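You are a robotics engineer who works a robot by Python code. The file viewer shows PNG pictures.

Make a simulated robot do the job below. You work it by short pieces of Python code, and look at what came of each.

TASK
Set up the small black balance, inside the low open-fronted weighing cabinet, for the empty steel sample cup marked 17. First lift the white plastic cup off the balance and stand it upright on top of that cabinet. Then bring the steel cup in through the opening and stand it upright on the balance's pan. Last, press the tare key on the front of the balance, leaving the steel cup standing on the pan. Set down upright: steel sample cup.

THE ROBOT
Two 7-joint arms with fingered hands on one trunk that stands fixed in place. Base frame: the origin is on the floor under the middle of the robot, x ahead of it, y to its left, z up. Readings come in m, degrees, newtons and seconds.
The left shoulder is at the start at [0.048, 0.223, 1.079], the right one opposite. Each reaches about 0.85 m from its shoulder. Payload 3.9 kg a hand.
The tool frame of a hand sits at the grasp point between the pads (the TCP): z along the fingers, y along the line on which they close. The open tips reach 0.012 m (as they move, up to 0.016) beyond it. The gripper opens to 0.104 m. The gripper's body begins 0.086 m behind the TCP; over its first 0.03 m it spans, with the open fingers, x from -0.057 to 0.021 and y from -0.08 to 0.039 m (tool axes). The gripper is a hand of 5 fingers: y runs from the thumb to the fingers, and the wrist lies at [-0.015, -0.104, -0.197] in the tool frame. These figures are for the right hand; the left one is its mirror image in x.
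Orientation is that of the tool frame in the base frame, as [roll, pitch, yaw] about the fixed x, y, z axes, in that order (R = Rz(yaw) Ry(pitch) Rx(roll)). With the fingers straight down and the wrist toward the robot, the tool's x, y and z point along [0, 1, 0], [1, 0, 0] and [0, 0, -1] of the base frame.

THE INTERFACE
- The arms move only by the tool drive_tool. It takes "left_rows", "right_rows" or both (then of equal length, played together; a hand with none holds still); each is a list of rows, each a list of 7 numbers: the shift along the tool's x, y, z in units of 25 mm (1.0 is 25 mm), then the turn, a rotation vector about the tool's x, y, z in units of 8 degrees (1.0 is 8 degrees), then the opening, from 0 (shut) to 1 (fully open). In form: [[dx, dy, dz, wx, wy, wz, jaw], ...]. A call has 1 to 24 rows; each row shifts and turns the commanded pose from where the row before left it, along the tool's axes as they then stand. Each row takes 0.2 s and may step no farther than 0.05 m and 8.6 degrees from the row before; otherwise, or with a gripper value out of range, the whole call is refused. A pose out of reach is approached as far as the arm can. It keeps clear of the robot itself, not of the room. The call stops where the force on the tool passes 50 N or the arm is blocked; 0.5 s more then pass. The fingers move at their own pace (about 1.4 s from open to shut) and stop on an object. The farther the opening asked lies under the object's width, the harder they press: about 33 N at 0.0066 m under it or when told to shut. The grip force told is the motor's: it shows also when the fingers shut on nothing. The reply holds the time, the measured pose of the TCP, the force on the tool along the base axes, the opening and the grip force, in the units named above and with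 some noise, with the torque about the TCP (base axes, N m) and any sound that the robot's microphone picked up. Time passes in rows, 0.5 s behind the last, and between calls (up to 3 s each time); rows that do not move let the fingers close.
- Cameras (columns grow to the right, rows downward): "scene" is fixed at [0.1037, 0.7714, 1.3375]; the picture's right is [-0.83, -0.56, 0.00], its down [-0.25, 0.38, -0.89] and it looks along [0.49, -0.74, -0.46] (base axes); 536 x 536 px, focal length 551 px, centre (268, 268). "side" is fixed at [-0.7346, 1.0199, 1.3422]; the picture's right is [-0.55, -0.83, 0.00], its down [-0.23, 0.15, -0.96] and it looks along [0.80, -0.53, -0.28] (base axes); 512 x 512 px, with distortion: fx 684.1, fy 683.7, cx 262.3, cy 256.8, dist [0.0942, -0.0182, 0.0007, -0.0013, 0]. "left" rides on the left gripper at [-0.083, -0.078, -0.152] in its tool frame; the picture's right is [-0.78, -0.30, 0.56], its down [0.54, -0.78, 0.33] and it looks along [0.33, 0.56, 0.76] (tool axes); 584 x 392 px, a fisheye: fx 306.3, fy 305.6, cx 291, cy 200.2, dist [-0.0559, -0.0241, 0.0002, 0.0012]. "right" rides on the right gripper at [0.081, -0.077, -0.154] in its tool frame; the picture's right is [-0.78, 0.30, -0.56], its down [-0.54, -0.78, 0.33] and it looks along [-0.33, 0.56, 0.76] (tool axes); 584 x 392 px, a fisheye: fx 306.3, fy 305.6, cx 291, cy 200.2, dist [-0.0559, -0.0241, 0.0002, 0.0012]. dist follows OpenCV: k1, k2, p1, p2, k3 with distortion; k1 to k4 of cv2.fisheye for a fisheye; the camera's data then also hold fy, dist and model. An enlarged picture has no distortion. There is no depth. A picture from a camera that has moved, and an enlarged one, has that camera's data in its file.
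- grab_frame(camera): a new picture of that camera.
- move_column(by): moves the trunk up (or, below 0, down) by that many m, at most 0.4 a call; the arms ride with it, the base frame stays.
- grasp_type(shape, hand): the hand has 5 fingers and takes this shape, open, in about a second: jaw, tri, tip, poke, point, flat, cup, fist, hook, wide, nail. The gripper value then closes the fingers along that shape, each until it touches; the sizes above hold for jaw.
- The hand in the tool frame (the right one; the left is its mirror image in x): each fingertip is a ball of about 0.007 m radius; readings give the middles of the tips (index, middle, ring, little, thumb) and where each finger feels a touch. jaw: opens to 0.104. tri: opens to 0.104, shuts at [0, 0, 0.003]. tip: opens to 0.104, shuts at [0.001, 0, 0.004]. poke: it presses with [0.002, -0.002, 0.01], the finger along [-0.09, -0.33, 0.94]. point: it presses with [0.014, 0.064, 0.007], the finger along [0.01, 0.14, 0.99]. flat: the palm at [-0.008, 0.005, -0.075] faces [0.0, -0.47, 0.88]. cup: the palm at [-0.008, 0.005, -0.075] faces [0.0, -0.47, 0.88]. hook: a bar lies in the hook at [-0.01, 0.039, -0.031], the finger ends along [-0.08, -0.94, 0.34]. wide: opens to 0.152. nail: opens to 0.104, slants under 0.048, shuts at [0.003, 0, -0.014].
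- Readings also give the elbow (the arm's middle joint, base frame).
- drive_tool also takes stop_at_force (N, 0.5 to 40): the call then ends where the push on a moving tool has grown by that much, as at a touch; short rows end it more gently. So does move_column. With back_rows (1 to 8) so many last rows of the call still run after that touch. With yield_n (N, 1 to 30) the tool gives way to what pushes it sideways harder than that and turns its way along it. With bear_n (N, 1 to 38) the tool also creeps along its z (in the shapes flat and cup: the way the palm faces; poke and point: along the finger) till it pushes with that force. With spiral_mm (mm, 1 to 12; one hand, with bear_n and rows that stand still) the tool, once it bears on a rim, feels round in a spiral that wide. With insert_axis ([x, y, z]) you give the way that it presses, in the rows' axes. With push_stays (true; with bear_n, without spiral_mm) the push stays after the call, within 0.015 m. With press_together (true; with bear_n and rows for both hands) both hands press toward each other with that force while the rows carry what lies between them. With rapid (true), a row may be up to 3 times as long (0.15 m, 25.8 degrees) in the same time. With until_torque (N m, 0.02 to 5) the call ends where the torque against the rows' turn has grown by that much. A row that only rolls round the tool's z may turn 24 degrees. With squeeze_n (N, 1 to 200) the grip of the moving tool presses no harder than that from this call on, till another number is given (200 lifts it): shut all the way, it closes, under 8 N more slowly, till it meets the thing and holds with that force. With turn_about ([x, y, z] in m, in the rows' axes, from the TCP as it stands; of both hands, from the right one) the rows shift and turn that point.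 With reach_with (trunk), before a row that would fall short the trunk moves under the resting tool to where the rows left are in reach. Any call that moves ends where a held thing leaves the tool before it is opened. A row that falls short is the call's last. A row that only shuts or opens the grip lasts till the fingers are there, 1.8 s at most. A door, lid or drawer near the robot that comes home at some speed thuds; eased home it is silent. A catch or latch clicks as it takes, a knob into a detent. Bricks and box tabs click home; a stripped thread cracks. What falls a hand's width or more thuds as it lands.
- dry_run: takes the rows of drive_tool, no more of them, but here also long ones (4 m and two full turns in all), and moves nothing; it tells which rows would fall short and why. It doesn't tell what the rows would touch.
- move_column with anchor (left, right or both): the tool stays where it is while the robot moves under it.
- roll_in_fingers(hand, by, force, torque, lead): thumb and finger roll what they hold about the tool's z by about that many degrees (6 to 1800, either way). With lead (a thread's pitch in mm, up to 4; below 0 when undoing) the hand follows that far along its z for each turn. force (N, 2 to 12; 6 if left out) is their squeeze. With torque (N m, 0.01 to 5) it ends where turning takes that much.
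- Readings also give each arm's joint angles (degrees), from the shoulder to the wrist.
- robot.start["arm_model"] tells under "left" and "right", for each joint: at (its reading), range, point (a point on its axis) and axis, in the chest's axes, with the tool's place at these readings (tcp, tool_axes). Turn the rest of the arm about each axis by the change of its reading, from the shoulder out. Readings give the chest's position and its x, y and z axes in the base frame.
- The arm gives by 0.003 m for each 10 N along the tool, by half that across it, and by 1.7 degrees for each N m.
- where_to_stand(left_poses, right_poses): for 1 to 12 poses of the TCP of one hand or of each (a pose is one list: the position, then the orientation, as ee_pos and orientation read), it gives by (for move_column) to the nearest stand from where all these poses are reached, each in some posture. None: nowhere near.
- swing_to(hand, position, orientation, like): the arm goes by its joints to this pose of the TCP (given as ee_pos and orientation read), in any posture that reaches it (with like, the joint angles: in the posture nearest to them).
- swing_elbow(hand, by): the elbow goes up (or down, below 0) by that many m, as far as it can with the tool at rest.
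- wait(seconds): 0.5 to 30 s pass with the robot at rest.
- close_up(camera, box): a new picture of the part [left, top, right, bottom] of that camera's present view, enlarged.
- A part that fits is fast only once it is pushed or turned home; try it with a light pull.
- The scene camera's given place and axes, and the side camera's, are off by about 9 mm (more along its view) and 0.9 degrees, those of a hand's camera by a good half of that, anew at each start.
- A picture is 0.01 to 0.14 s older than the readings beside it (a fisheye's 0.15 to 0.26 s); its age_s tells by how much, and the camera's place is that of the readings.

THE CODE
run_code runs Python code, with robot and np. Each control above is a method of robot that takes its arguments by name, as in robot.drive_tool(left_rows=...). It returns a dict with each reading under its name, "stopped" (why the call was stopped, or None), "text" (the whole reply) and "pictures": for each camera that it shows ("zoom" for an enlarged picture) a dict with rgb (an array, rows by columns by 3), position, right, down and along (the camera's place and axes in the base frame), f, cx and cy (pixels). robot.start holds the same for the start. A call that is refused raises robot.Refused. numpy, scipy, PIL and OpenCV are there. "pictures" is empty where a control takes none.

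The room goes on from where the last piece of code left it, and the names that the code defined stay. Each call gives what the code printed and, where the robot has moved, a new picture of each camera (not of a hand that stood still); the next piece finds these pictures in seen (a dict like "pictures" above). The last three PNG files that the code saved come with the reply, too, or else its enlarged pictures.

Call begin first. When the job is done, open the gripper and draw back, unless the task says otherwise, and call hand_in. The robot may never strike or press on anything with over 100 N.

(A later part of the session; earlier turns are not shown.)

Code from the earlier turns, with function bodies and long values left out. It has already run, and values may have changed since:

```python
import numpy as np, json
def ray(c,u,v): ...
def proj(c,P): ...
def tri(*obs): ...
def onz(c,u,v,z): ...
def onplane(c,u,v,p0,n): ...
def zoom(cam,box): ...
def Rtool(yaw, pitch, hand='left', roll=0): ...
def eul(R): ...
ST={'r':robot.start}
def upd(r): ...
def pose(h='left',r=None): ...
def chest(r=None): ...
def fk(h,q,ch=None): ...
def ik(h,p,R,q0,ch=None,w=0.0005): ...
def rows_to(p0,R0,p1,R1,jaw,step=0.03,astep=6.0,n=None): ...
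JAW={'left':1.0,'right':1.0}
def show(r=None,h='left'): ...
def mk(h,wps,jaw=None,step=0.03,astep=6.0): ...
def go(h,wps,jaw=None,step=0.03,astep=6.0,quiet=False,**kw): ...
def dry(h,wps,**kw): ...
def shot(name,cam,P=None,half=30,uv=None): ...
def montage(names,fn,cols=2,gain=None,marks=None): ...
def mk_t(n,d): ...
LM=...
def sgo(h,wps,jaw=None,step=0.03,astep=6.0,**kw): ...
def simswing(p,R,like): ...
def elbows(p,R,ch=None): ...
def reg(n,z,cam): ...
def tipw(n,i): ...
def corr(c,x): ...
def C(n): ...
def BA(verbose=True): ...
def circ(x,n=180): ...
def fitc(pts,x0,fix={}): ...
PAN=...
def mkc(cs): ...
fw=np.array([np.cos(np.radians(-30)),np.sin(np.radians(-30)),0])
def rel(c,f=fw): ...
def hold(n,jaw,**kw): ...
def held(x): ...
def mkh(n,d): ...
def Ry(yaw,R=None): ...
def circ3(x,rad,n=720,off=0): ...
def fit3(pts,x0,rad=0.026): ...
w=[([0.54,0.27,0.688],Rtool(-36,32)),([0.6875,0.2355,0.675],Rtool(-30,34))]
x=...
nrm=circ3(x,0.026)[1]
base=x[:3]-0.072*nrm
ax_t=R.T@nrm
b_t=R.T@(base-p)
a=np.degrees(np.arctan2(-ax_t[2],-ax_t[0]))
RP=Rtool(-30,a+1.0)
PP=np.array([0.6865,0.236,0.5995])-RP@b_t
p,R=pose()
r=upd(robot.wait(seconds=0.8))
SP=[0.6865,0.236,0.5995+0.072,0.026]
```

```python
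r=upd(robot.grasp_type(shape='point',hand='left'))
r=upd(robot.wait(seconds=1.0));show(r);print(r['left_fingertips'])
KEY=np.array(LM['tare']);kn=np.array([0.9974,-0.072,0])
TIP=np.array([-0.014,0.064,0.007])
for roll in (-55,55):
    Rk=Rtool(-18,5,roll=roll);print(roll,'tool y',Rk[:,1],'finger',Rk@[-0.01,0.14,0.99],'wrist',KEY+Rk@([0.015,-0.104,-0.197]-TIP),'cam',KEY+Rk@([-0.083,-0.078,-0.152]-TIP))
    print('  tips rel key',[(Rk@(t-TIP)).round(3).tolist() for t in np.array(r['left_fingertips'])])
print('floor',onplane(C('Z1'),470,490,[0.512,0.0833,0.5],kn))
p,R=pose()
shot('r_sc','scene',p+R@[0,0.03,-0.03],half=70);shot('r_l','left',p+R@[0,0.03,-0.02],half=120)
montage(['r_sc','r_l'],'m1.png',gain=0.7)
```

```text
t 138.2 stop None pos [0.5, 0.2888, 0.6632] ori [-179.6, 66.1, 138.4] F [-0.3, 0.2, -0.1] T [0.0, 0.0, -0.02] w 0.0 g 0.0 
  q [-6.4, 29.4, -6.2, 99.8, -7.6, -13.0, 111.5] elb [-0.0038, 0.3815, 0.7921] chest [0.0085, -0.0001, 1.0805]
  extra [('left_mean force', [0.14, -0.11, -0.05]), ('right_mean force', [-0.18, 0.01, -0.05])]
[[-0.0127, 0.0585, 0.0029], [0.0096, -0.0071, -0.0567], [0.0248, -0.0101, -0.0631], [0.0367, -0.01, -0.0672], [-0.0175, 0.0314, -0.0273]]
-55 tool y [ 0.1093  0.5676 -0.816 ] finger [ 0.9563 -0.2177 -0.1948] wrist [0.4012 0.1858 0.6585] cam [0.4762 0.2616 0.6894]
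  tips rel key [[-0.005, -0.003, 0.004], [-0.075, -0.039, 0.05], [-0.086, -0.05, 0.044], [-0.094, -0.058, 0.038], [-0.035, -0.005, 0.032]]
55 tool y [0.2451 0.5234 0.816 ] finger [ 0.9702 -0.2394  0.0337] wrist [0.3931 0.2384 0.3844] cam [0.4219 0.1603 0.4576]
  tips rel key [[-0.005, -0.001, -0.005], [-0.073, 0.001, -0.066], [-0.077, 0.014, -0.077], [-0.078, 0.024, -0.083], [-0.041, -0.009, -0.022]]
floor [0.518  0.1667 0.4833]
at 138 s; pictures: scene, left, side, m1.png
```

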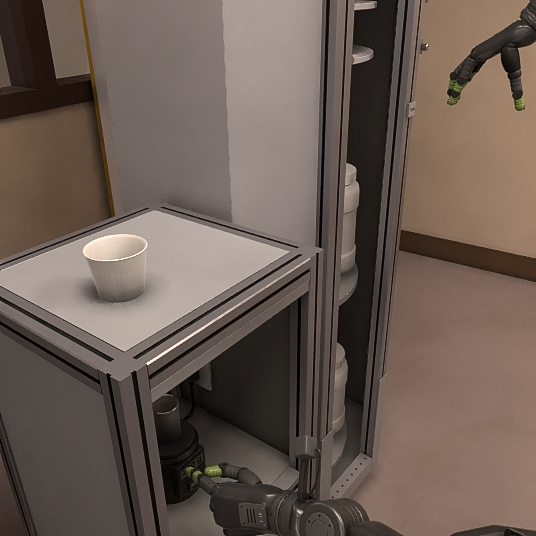

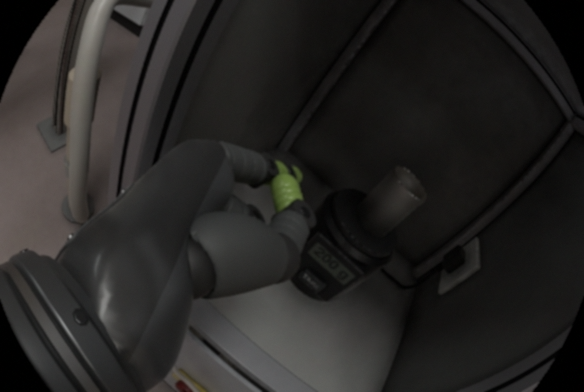

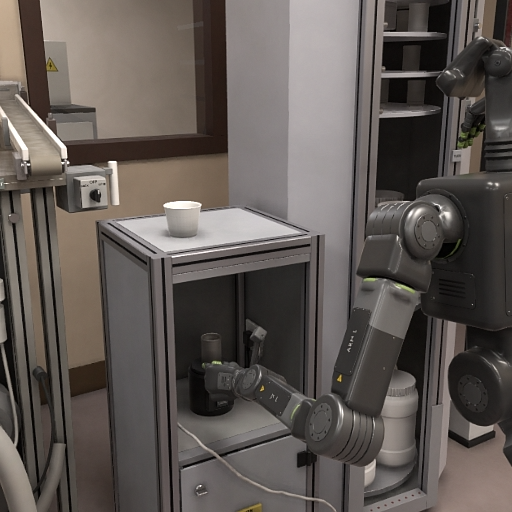

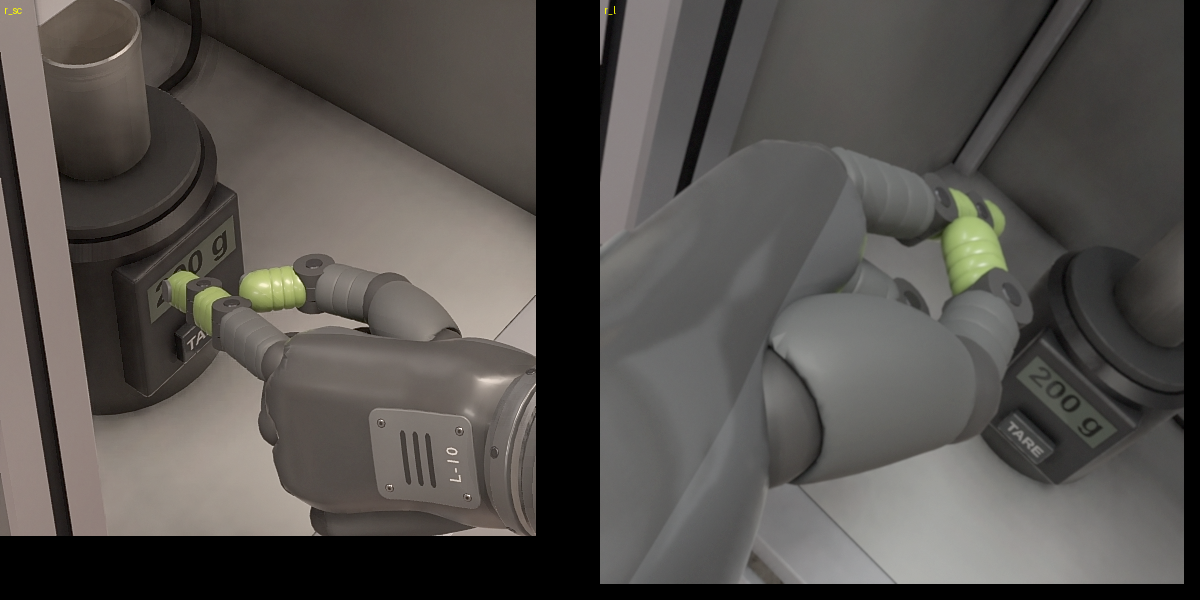

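```python
RK=Rtool(-16,8,roll=-55)
B=np.array([-0.0127,0.0585,0.0029])
def tcp_for(gap): return KEY-(0.007+gap)*kn-RK@B
print(tcp_for(0.03))
JAW['left']=1.0
w=[(tcp_for(0.09)+[0,0.0,0.06],RK),(tcp_for(0.03),RK)]
dry('left',w+[(tcp_for(-0.008),RK)],step=0.03)
r=sgo('left',w[:1],step=0.015,astep=5)
r=upd(robot.wait(seconds=0.5));print(r['left_fingertips'])
```

```text
[0.5752 0.2002 0.5609]
every row is in reach
left fingertips at the last pose, as now bent (base frame): [[0.622, 0.242, 0.522], [0.555, 0.204, 0.571], [0.544, 0.191, 0.566], [0.537, 0.183, 0.559], [0.594, 0.238, 0.552]]
t 141.6 stop None pos [0.5153, 0.2052, 0.6233] ori [-99.7, 34.4, -111.4] F [0.1, -0.4, -0.9] T [-0.03, -0.01, 0.04] w 0.0 g 0.1 
  q [-1.4, -4.3, -2.3, 98.5, -19.2, -37.8, 153.5] elb [0.0155, 0.1968, 0.7498] chest [0.0088, -0.0025, 1.0813]
  extra [("left joints allow a turn about the tool's z of", [10.0, -160.0])]
[[-0.0127, 0.0585, 0.0029], [0.0096, -0.0071, -0.0567], [0.0248, -0.0101, -0.0631], [0.0367, -0.01, -0.0672], [-0.0175, 0.0314, -0.0273]]
at 142 s; pictures: scene, left, side
```

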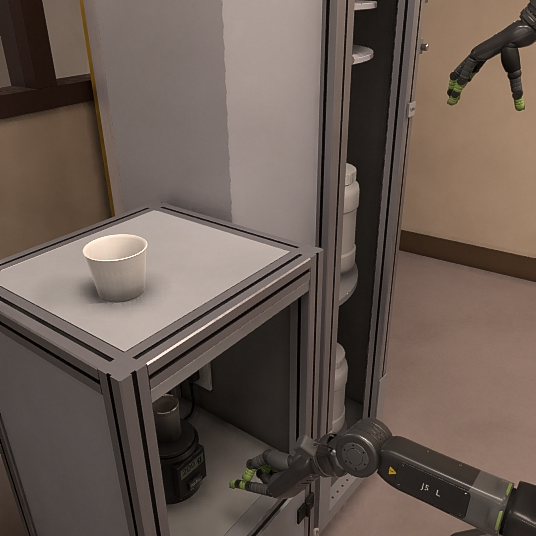

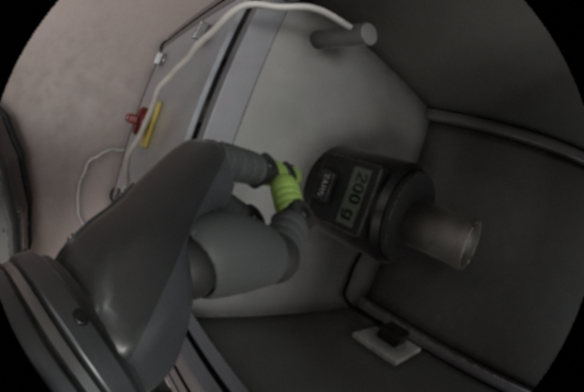

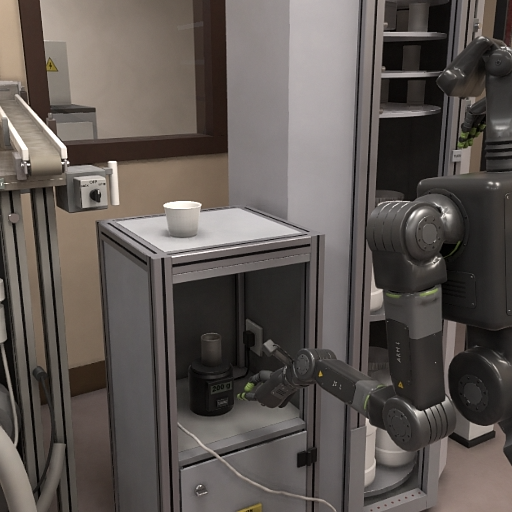

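```python
r=sgo('left',[(tcp_for(0.035)+[0,0,0.008],RK),(tcp_for(0.012),RK)],step=0.008,astep=3,stop_at_force=3)
r=upd(robot.wait(seconds=0.8));show(r)
def aim():
    p,R=pose();b=p+R@np.array(ST['r']['left_fingertips'][0]);d=b-KEY
    print('tip rel key: gap',round(-(d@kn)-0.007,4),'left',round(d@[0.072,0.9974,0],4),'up',round(d[2],4));return b
b=aim()
def mkk(n,d):
    c=C(n);u,v=proj(c,KEY)[0];d.line([u-6,v,u+6,v],fill=(255,0,0));d.line([u,v-6,u,v+6],fill=(255,0,0))
    u,v=proj(c,b)[0];rad=c['f']*0.007/np.linalg.norm(b-c['position']);d.ellipse([u-rad,v-rad,u+rad,v+rad],outline=(0,255,255))
shot('s_l','left',KEY,half=60);shot('s_sc','scene',KEY,half=45);shot('s_sd','side',KEY,half=43)
montage(['s_l','s_sc','s_sd'],'m1.png',gain=0.7,marks=mkk)
```

```text
t 147.2 stop None pos [0.592, 0.1992, 0.5592] ori [-99.7, 34.6, -111.5] F [-0.2, 0.3, -0.5] T [0.01, 0.03, 0.0] w 0.0 g 0.0 
  q [14.4, -1.7, -5.3, 70.2, -28.1, -27.4, 168.6] elb [0.1048, 0.2141, 0.7513] chest [0.0099, -0.001, 1.0802]
  extra [("left joints allow a turn about the tool's z of", [10.0, -130.0])]
t 148.0 stop None pos [0.592, 0.1992, 0.5593] ori [-99.7, 34.6, -111.5] F [0.3, 0.7, -0.4] T [0.01, 0.02, -0.04] w 0.0 g 0.1 
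  q [14.4, -1.7, -5.3, 70.2, -28.1, -27.4, 168.6] elb [0.1048, 0.2141, 0.7513] chest [0.0098, -0.0009, 1.0802]
  extra [('left_mean force', [0.2, -0.1, 0.4]), ('right_mean force', [-0.46, -0.1, -0.08])]
tip rel key: gap 0.0132 left 0.0002 up -0.0016
at 148 s; pictures: scene, left, side, m1.png
```

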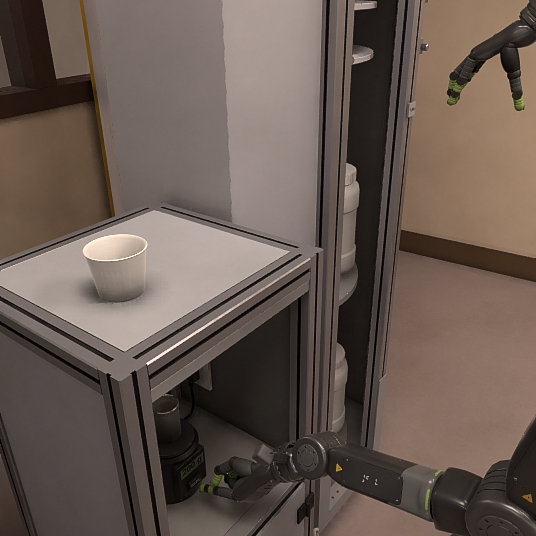

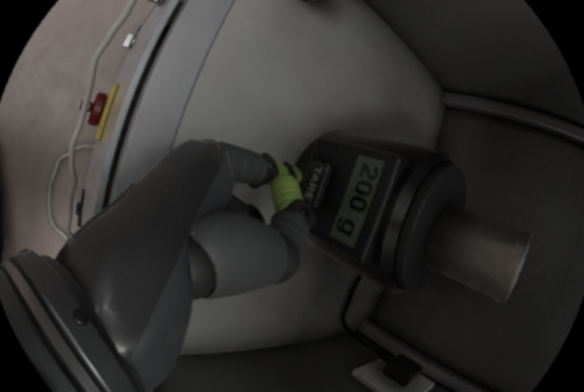

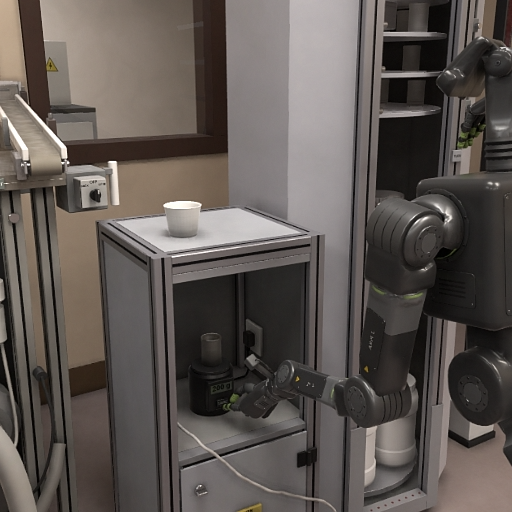

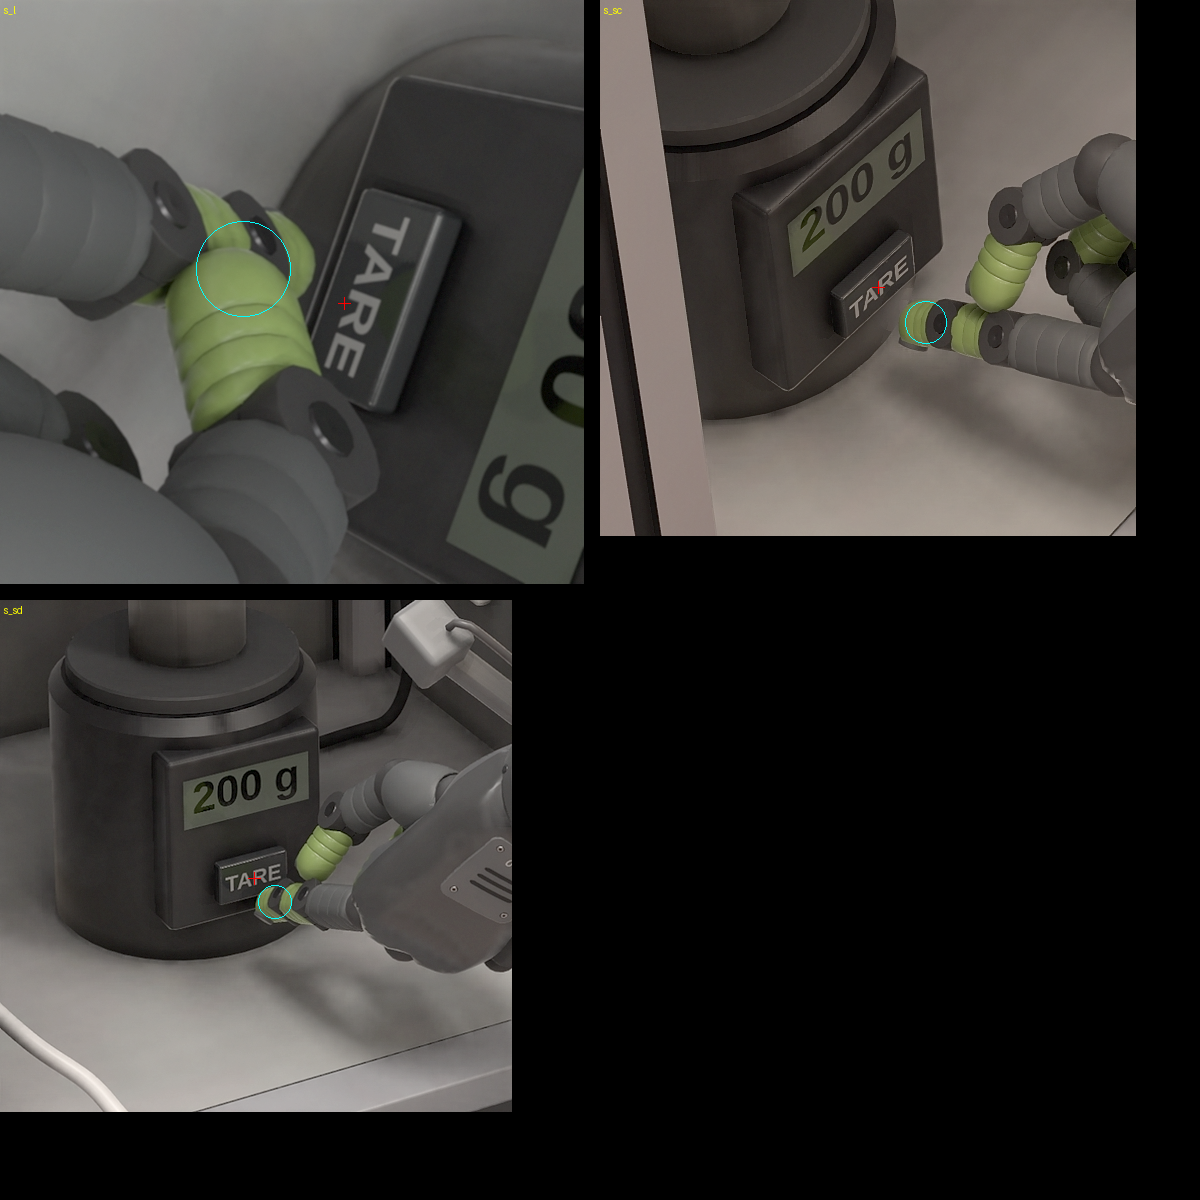

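```python
p,R=pose()
r=go('left',[(p+0.005*kn+[0,-0.001,0.0035],None)],step=0.002,quiet=True)
r=upd(robot.wait(seconds=0.5));b=aim()
p,R=pose()
d=R.T@kn/0.025
rows=[[*(d*0.001),0,0,0,1.0]]*15+[[*(-d*0.005),0,0,0,1.0]]*4
rows=[[float(v) for v in x] for x in rows]
r=upd(robot.drive_tool(left_rows=rows,stop_at_force=4,back_rows=4));print(r['text'])
r=upd(robot.wait(seconds=0.8));b=aim()
shot('s_l','left',KEY,half=90);shot('s_sd','side',KEY+[0.03,0,0.05],half=50)
montage(['s_l','s_sd'],'m1.png',gain=0.7,marks=mkk)
```

```text
tip rel key: gap 0.0086 left -0.0002 up 0.0026
time_s: 154.4
left_ee_pos: [0.5889, 0.199, 0.565]
left_orientation: [-99.6, 34.7, -111.4]
left_contact_force: [0.2, 0.1, -0.1]
left_ft_torque: [-0.01, 0.01, 0.02]
left_width: 0.0
left_gripper_force: 0.1
left_shape: point
left_fingertips: [[-0.0138, 0.0629, -0.0005], [0.0096, -0.0071, -0.0567], [0.0248, -0.0101, -0.0631], [0.0367, -0.01, -0.0672], [-0.0175, 0.0314, -0.0273]]
left_joint angles: [13.6, -1.4, -6.0, 71.7, -28.2, -28.1, 169.1]
left_elbow: [0.102, 0.2113, 0.7528]
right_ee_pos: [0.3319, -0.3001, 1.1504]
right_orientation: [-179.8, 0.0, 89.9]
right_contact_force: [0.2, 1.1, 0.1]
right_ft_torque: [-0.01, 0.0, 0.01]
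right_width: 0.1037
right_gripper_force: 0.0
right_shape: jaw
right_fingertips: [[0.0054, 0.0575, 0.0032], [-0.0108, 0.0588, 0.0037], [-0.0281, 0.059, 0.0001], [-0.0428, 0.0564, -0.0186], [-0.0003, -0.0584, 0.0027]]
right_joint angles: [145.6, 72.6, -79.7, 122.4, -75.8, 105.5, -128.0]
right_elbow: [0.1266, -0.5319, 1.1663]
left joints allow a turn about the tool's z of: [10.0, -130.0]
a touch in row 15; it went on from row 16
trunk travel left (down, up): [-0.197, 0.195]
chest position: [0.0097, -0.0009, 1.08]
chest axes: [[0.9907, 0.0001, -0.1359], [0.0, 1.0, 0.0013], [0.1359, -0.0013, 0.9907]]
heard: click
tip rel key: gap 0.0189 left 0.0042 up 0.0015
at 155 s; pictures: scene, left, side, m1.png
```

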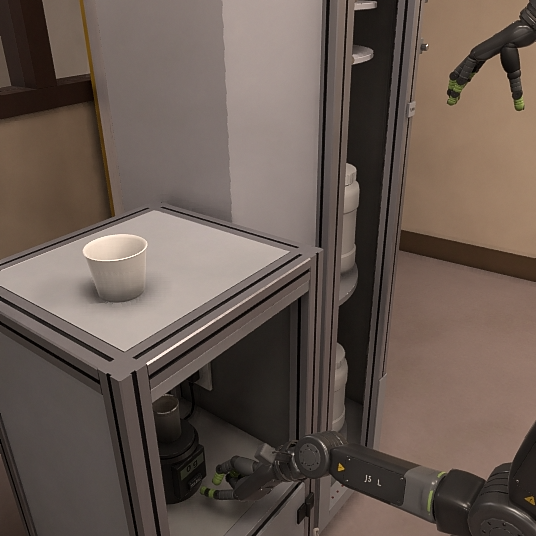

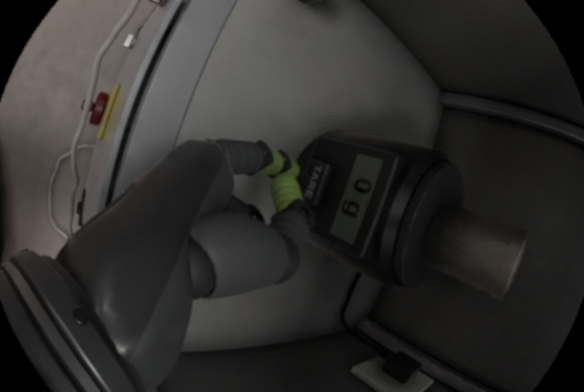

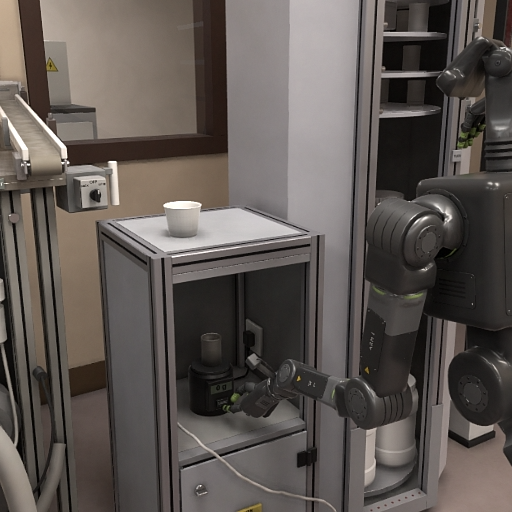

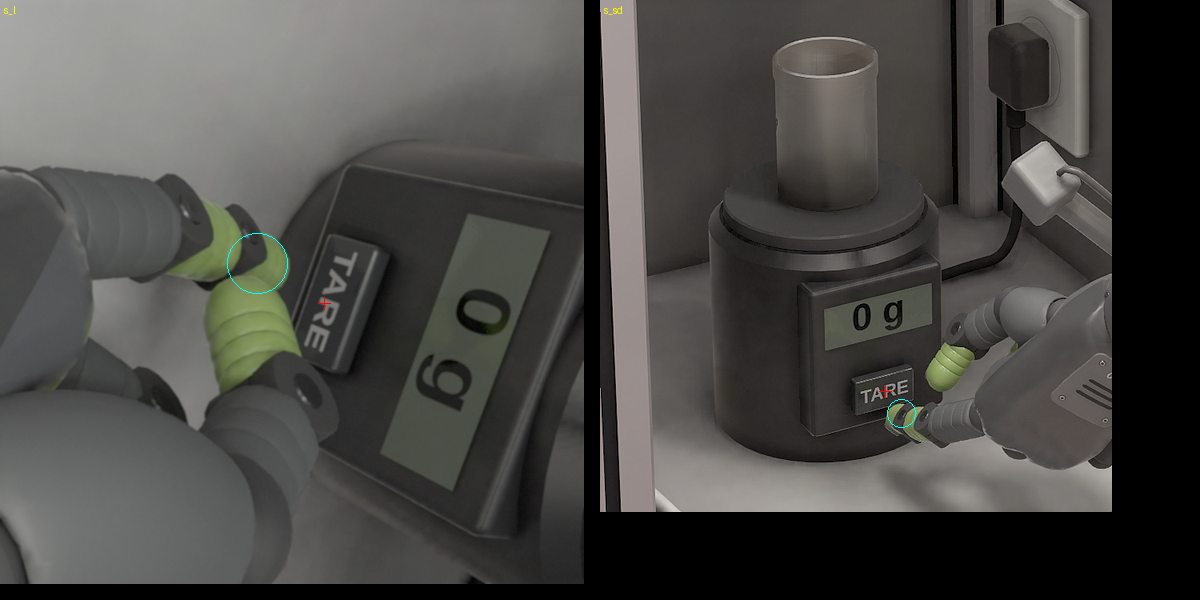

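```python
r=sgo('left',[(tcp_for(0.09)+[0,0.0,0.06],RK),([0.44,0.27,0.68],Rtool(-35,20,roll=-20)),([0.36,0.33,0.74],Rtool(-48,22))],step=0.018,astep=5)
r=upd(robot.grasp_type(shape='jaw',hand='left'))
r=hold(3,1.0,squeeze_n=200)
r=upd(robot.wait(seconds=2));show(r)
shot('t_l','left',[0.67,0.236,0.59],half=70);shot('t_sc','scene',[0.67,0.236,0.58],half=65);shot('t_top','scene',[0.65,0.32,0.99],half=80);shot('t_sd','side',[0.65,0.32,0.99],half=60)
montage(['t_l','t_sc','t_top','t_sd'],'m1.png',gain=0.8)
```

```text
t 160.7 stop None pos [0.3609, 0.3311, 0.7372] ori [179.9, 67.9, 131.6] F [-0.5, 0.4, 0.4] T [0.0, -0.01, 0.0] w 0.0 g 0.1 
  q [-41.6, 40.9, 14.4, 120.7, -19.1, -1.3, 134.7] elb [-0.1242, 0.4409, 0.9032] chest [0.0071, -0.0005, 1.0792]
  extra [("left joints allow a turn about the tool's z of", [360.0, -150.0])]
t 164.4 stop None pos [0.3618, 0.3306, 0.7382] ori [179.9, 67.9, 131.6] F [0.3, 0.4, 0.0] T [0.0, -0.01, -0.03] w 0.095 g 0.1 
  q [-41.4, 41.0, 14.2, 120.6, -19.1, -1.4, 134.7] elb [-0.1238, 0.4424, 0.9012] chest [0.0072, -0.0005, 1.0792]
  extra [('left_mean force', [0.03, -0.08, -0.12]), ('right_mean force', [-0.09, 0.02, 0.09])]
at 165 s; pictures: scene, left, side, m1.png
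```

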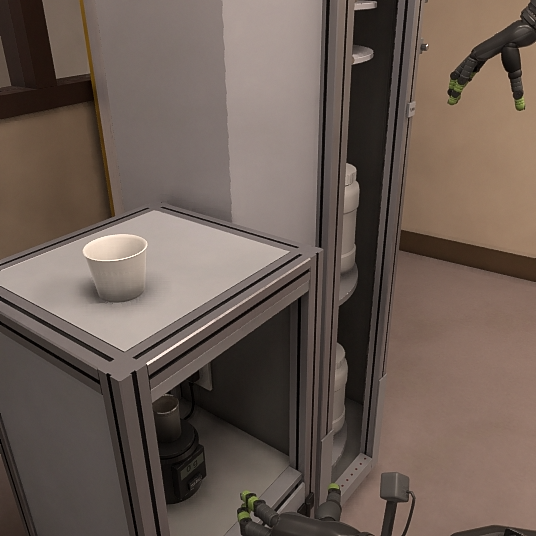

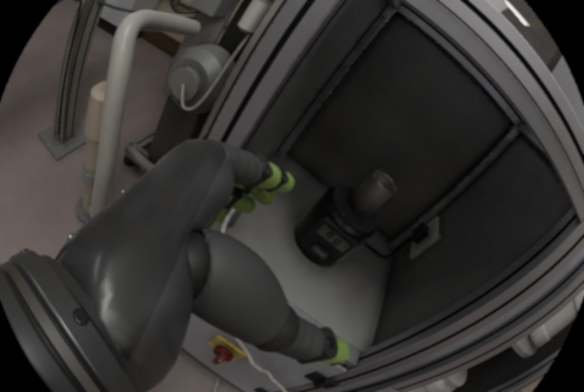

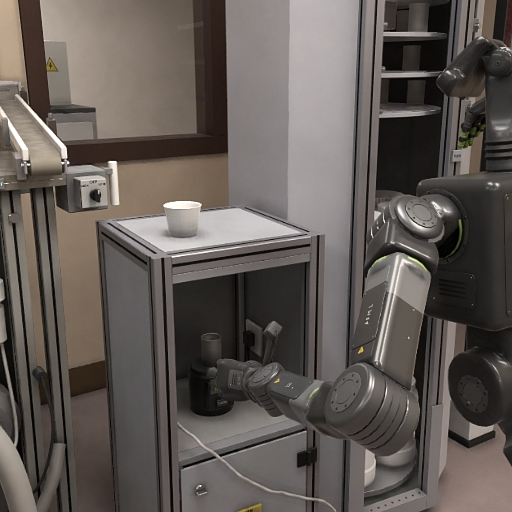

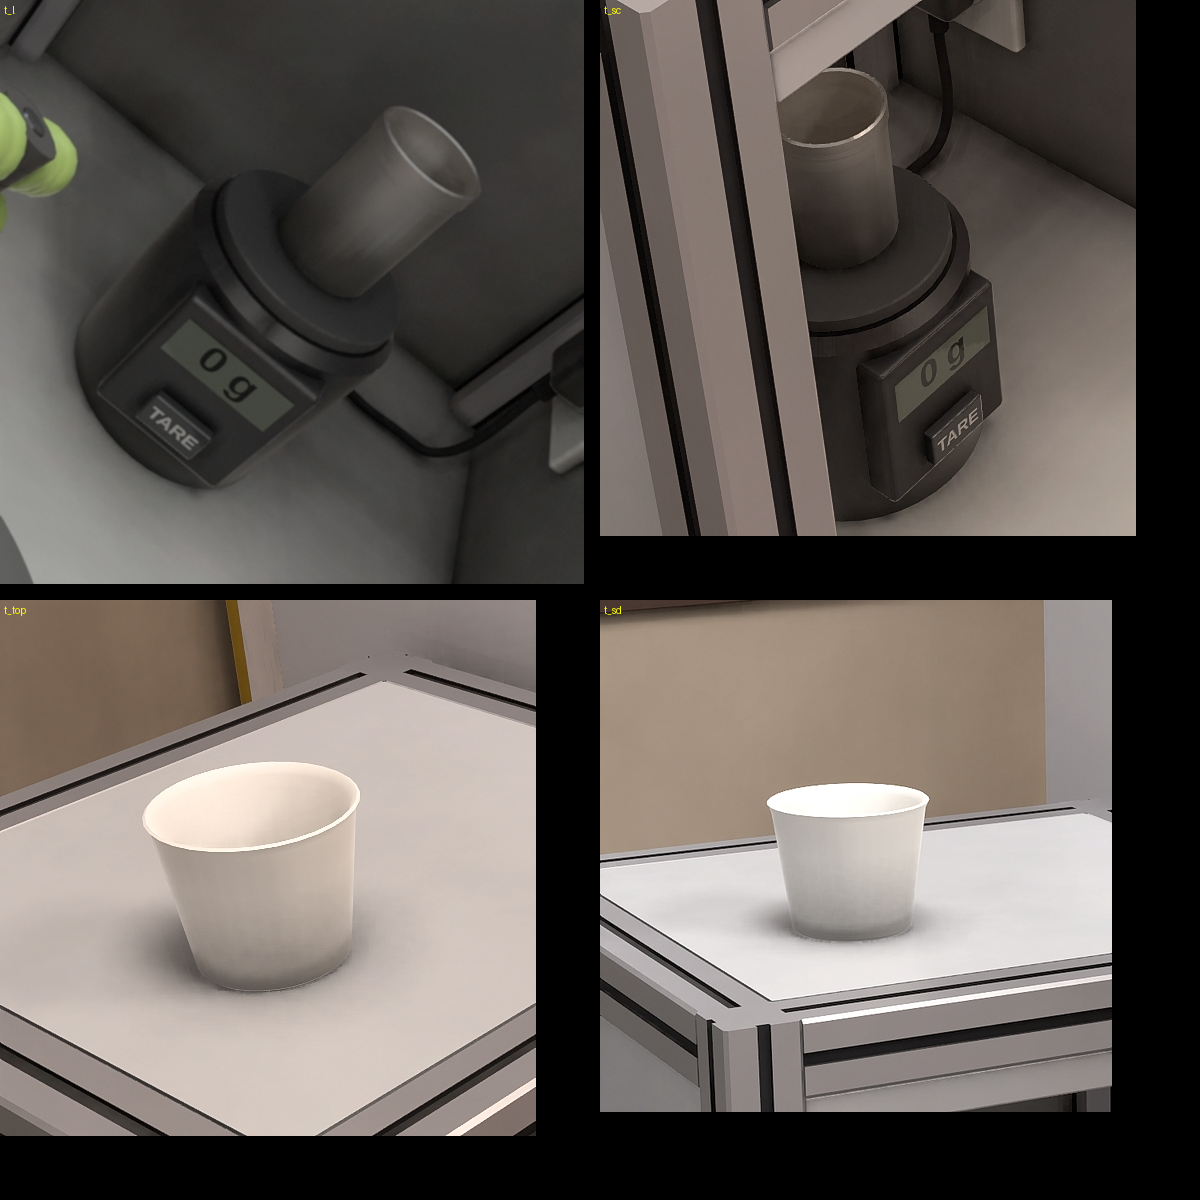

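Request:
hand_in()

```text
Handed in.
```

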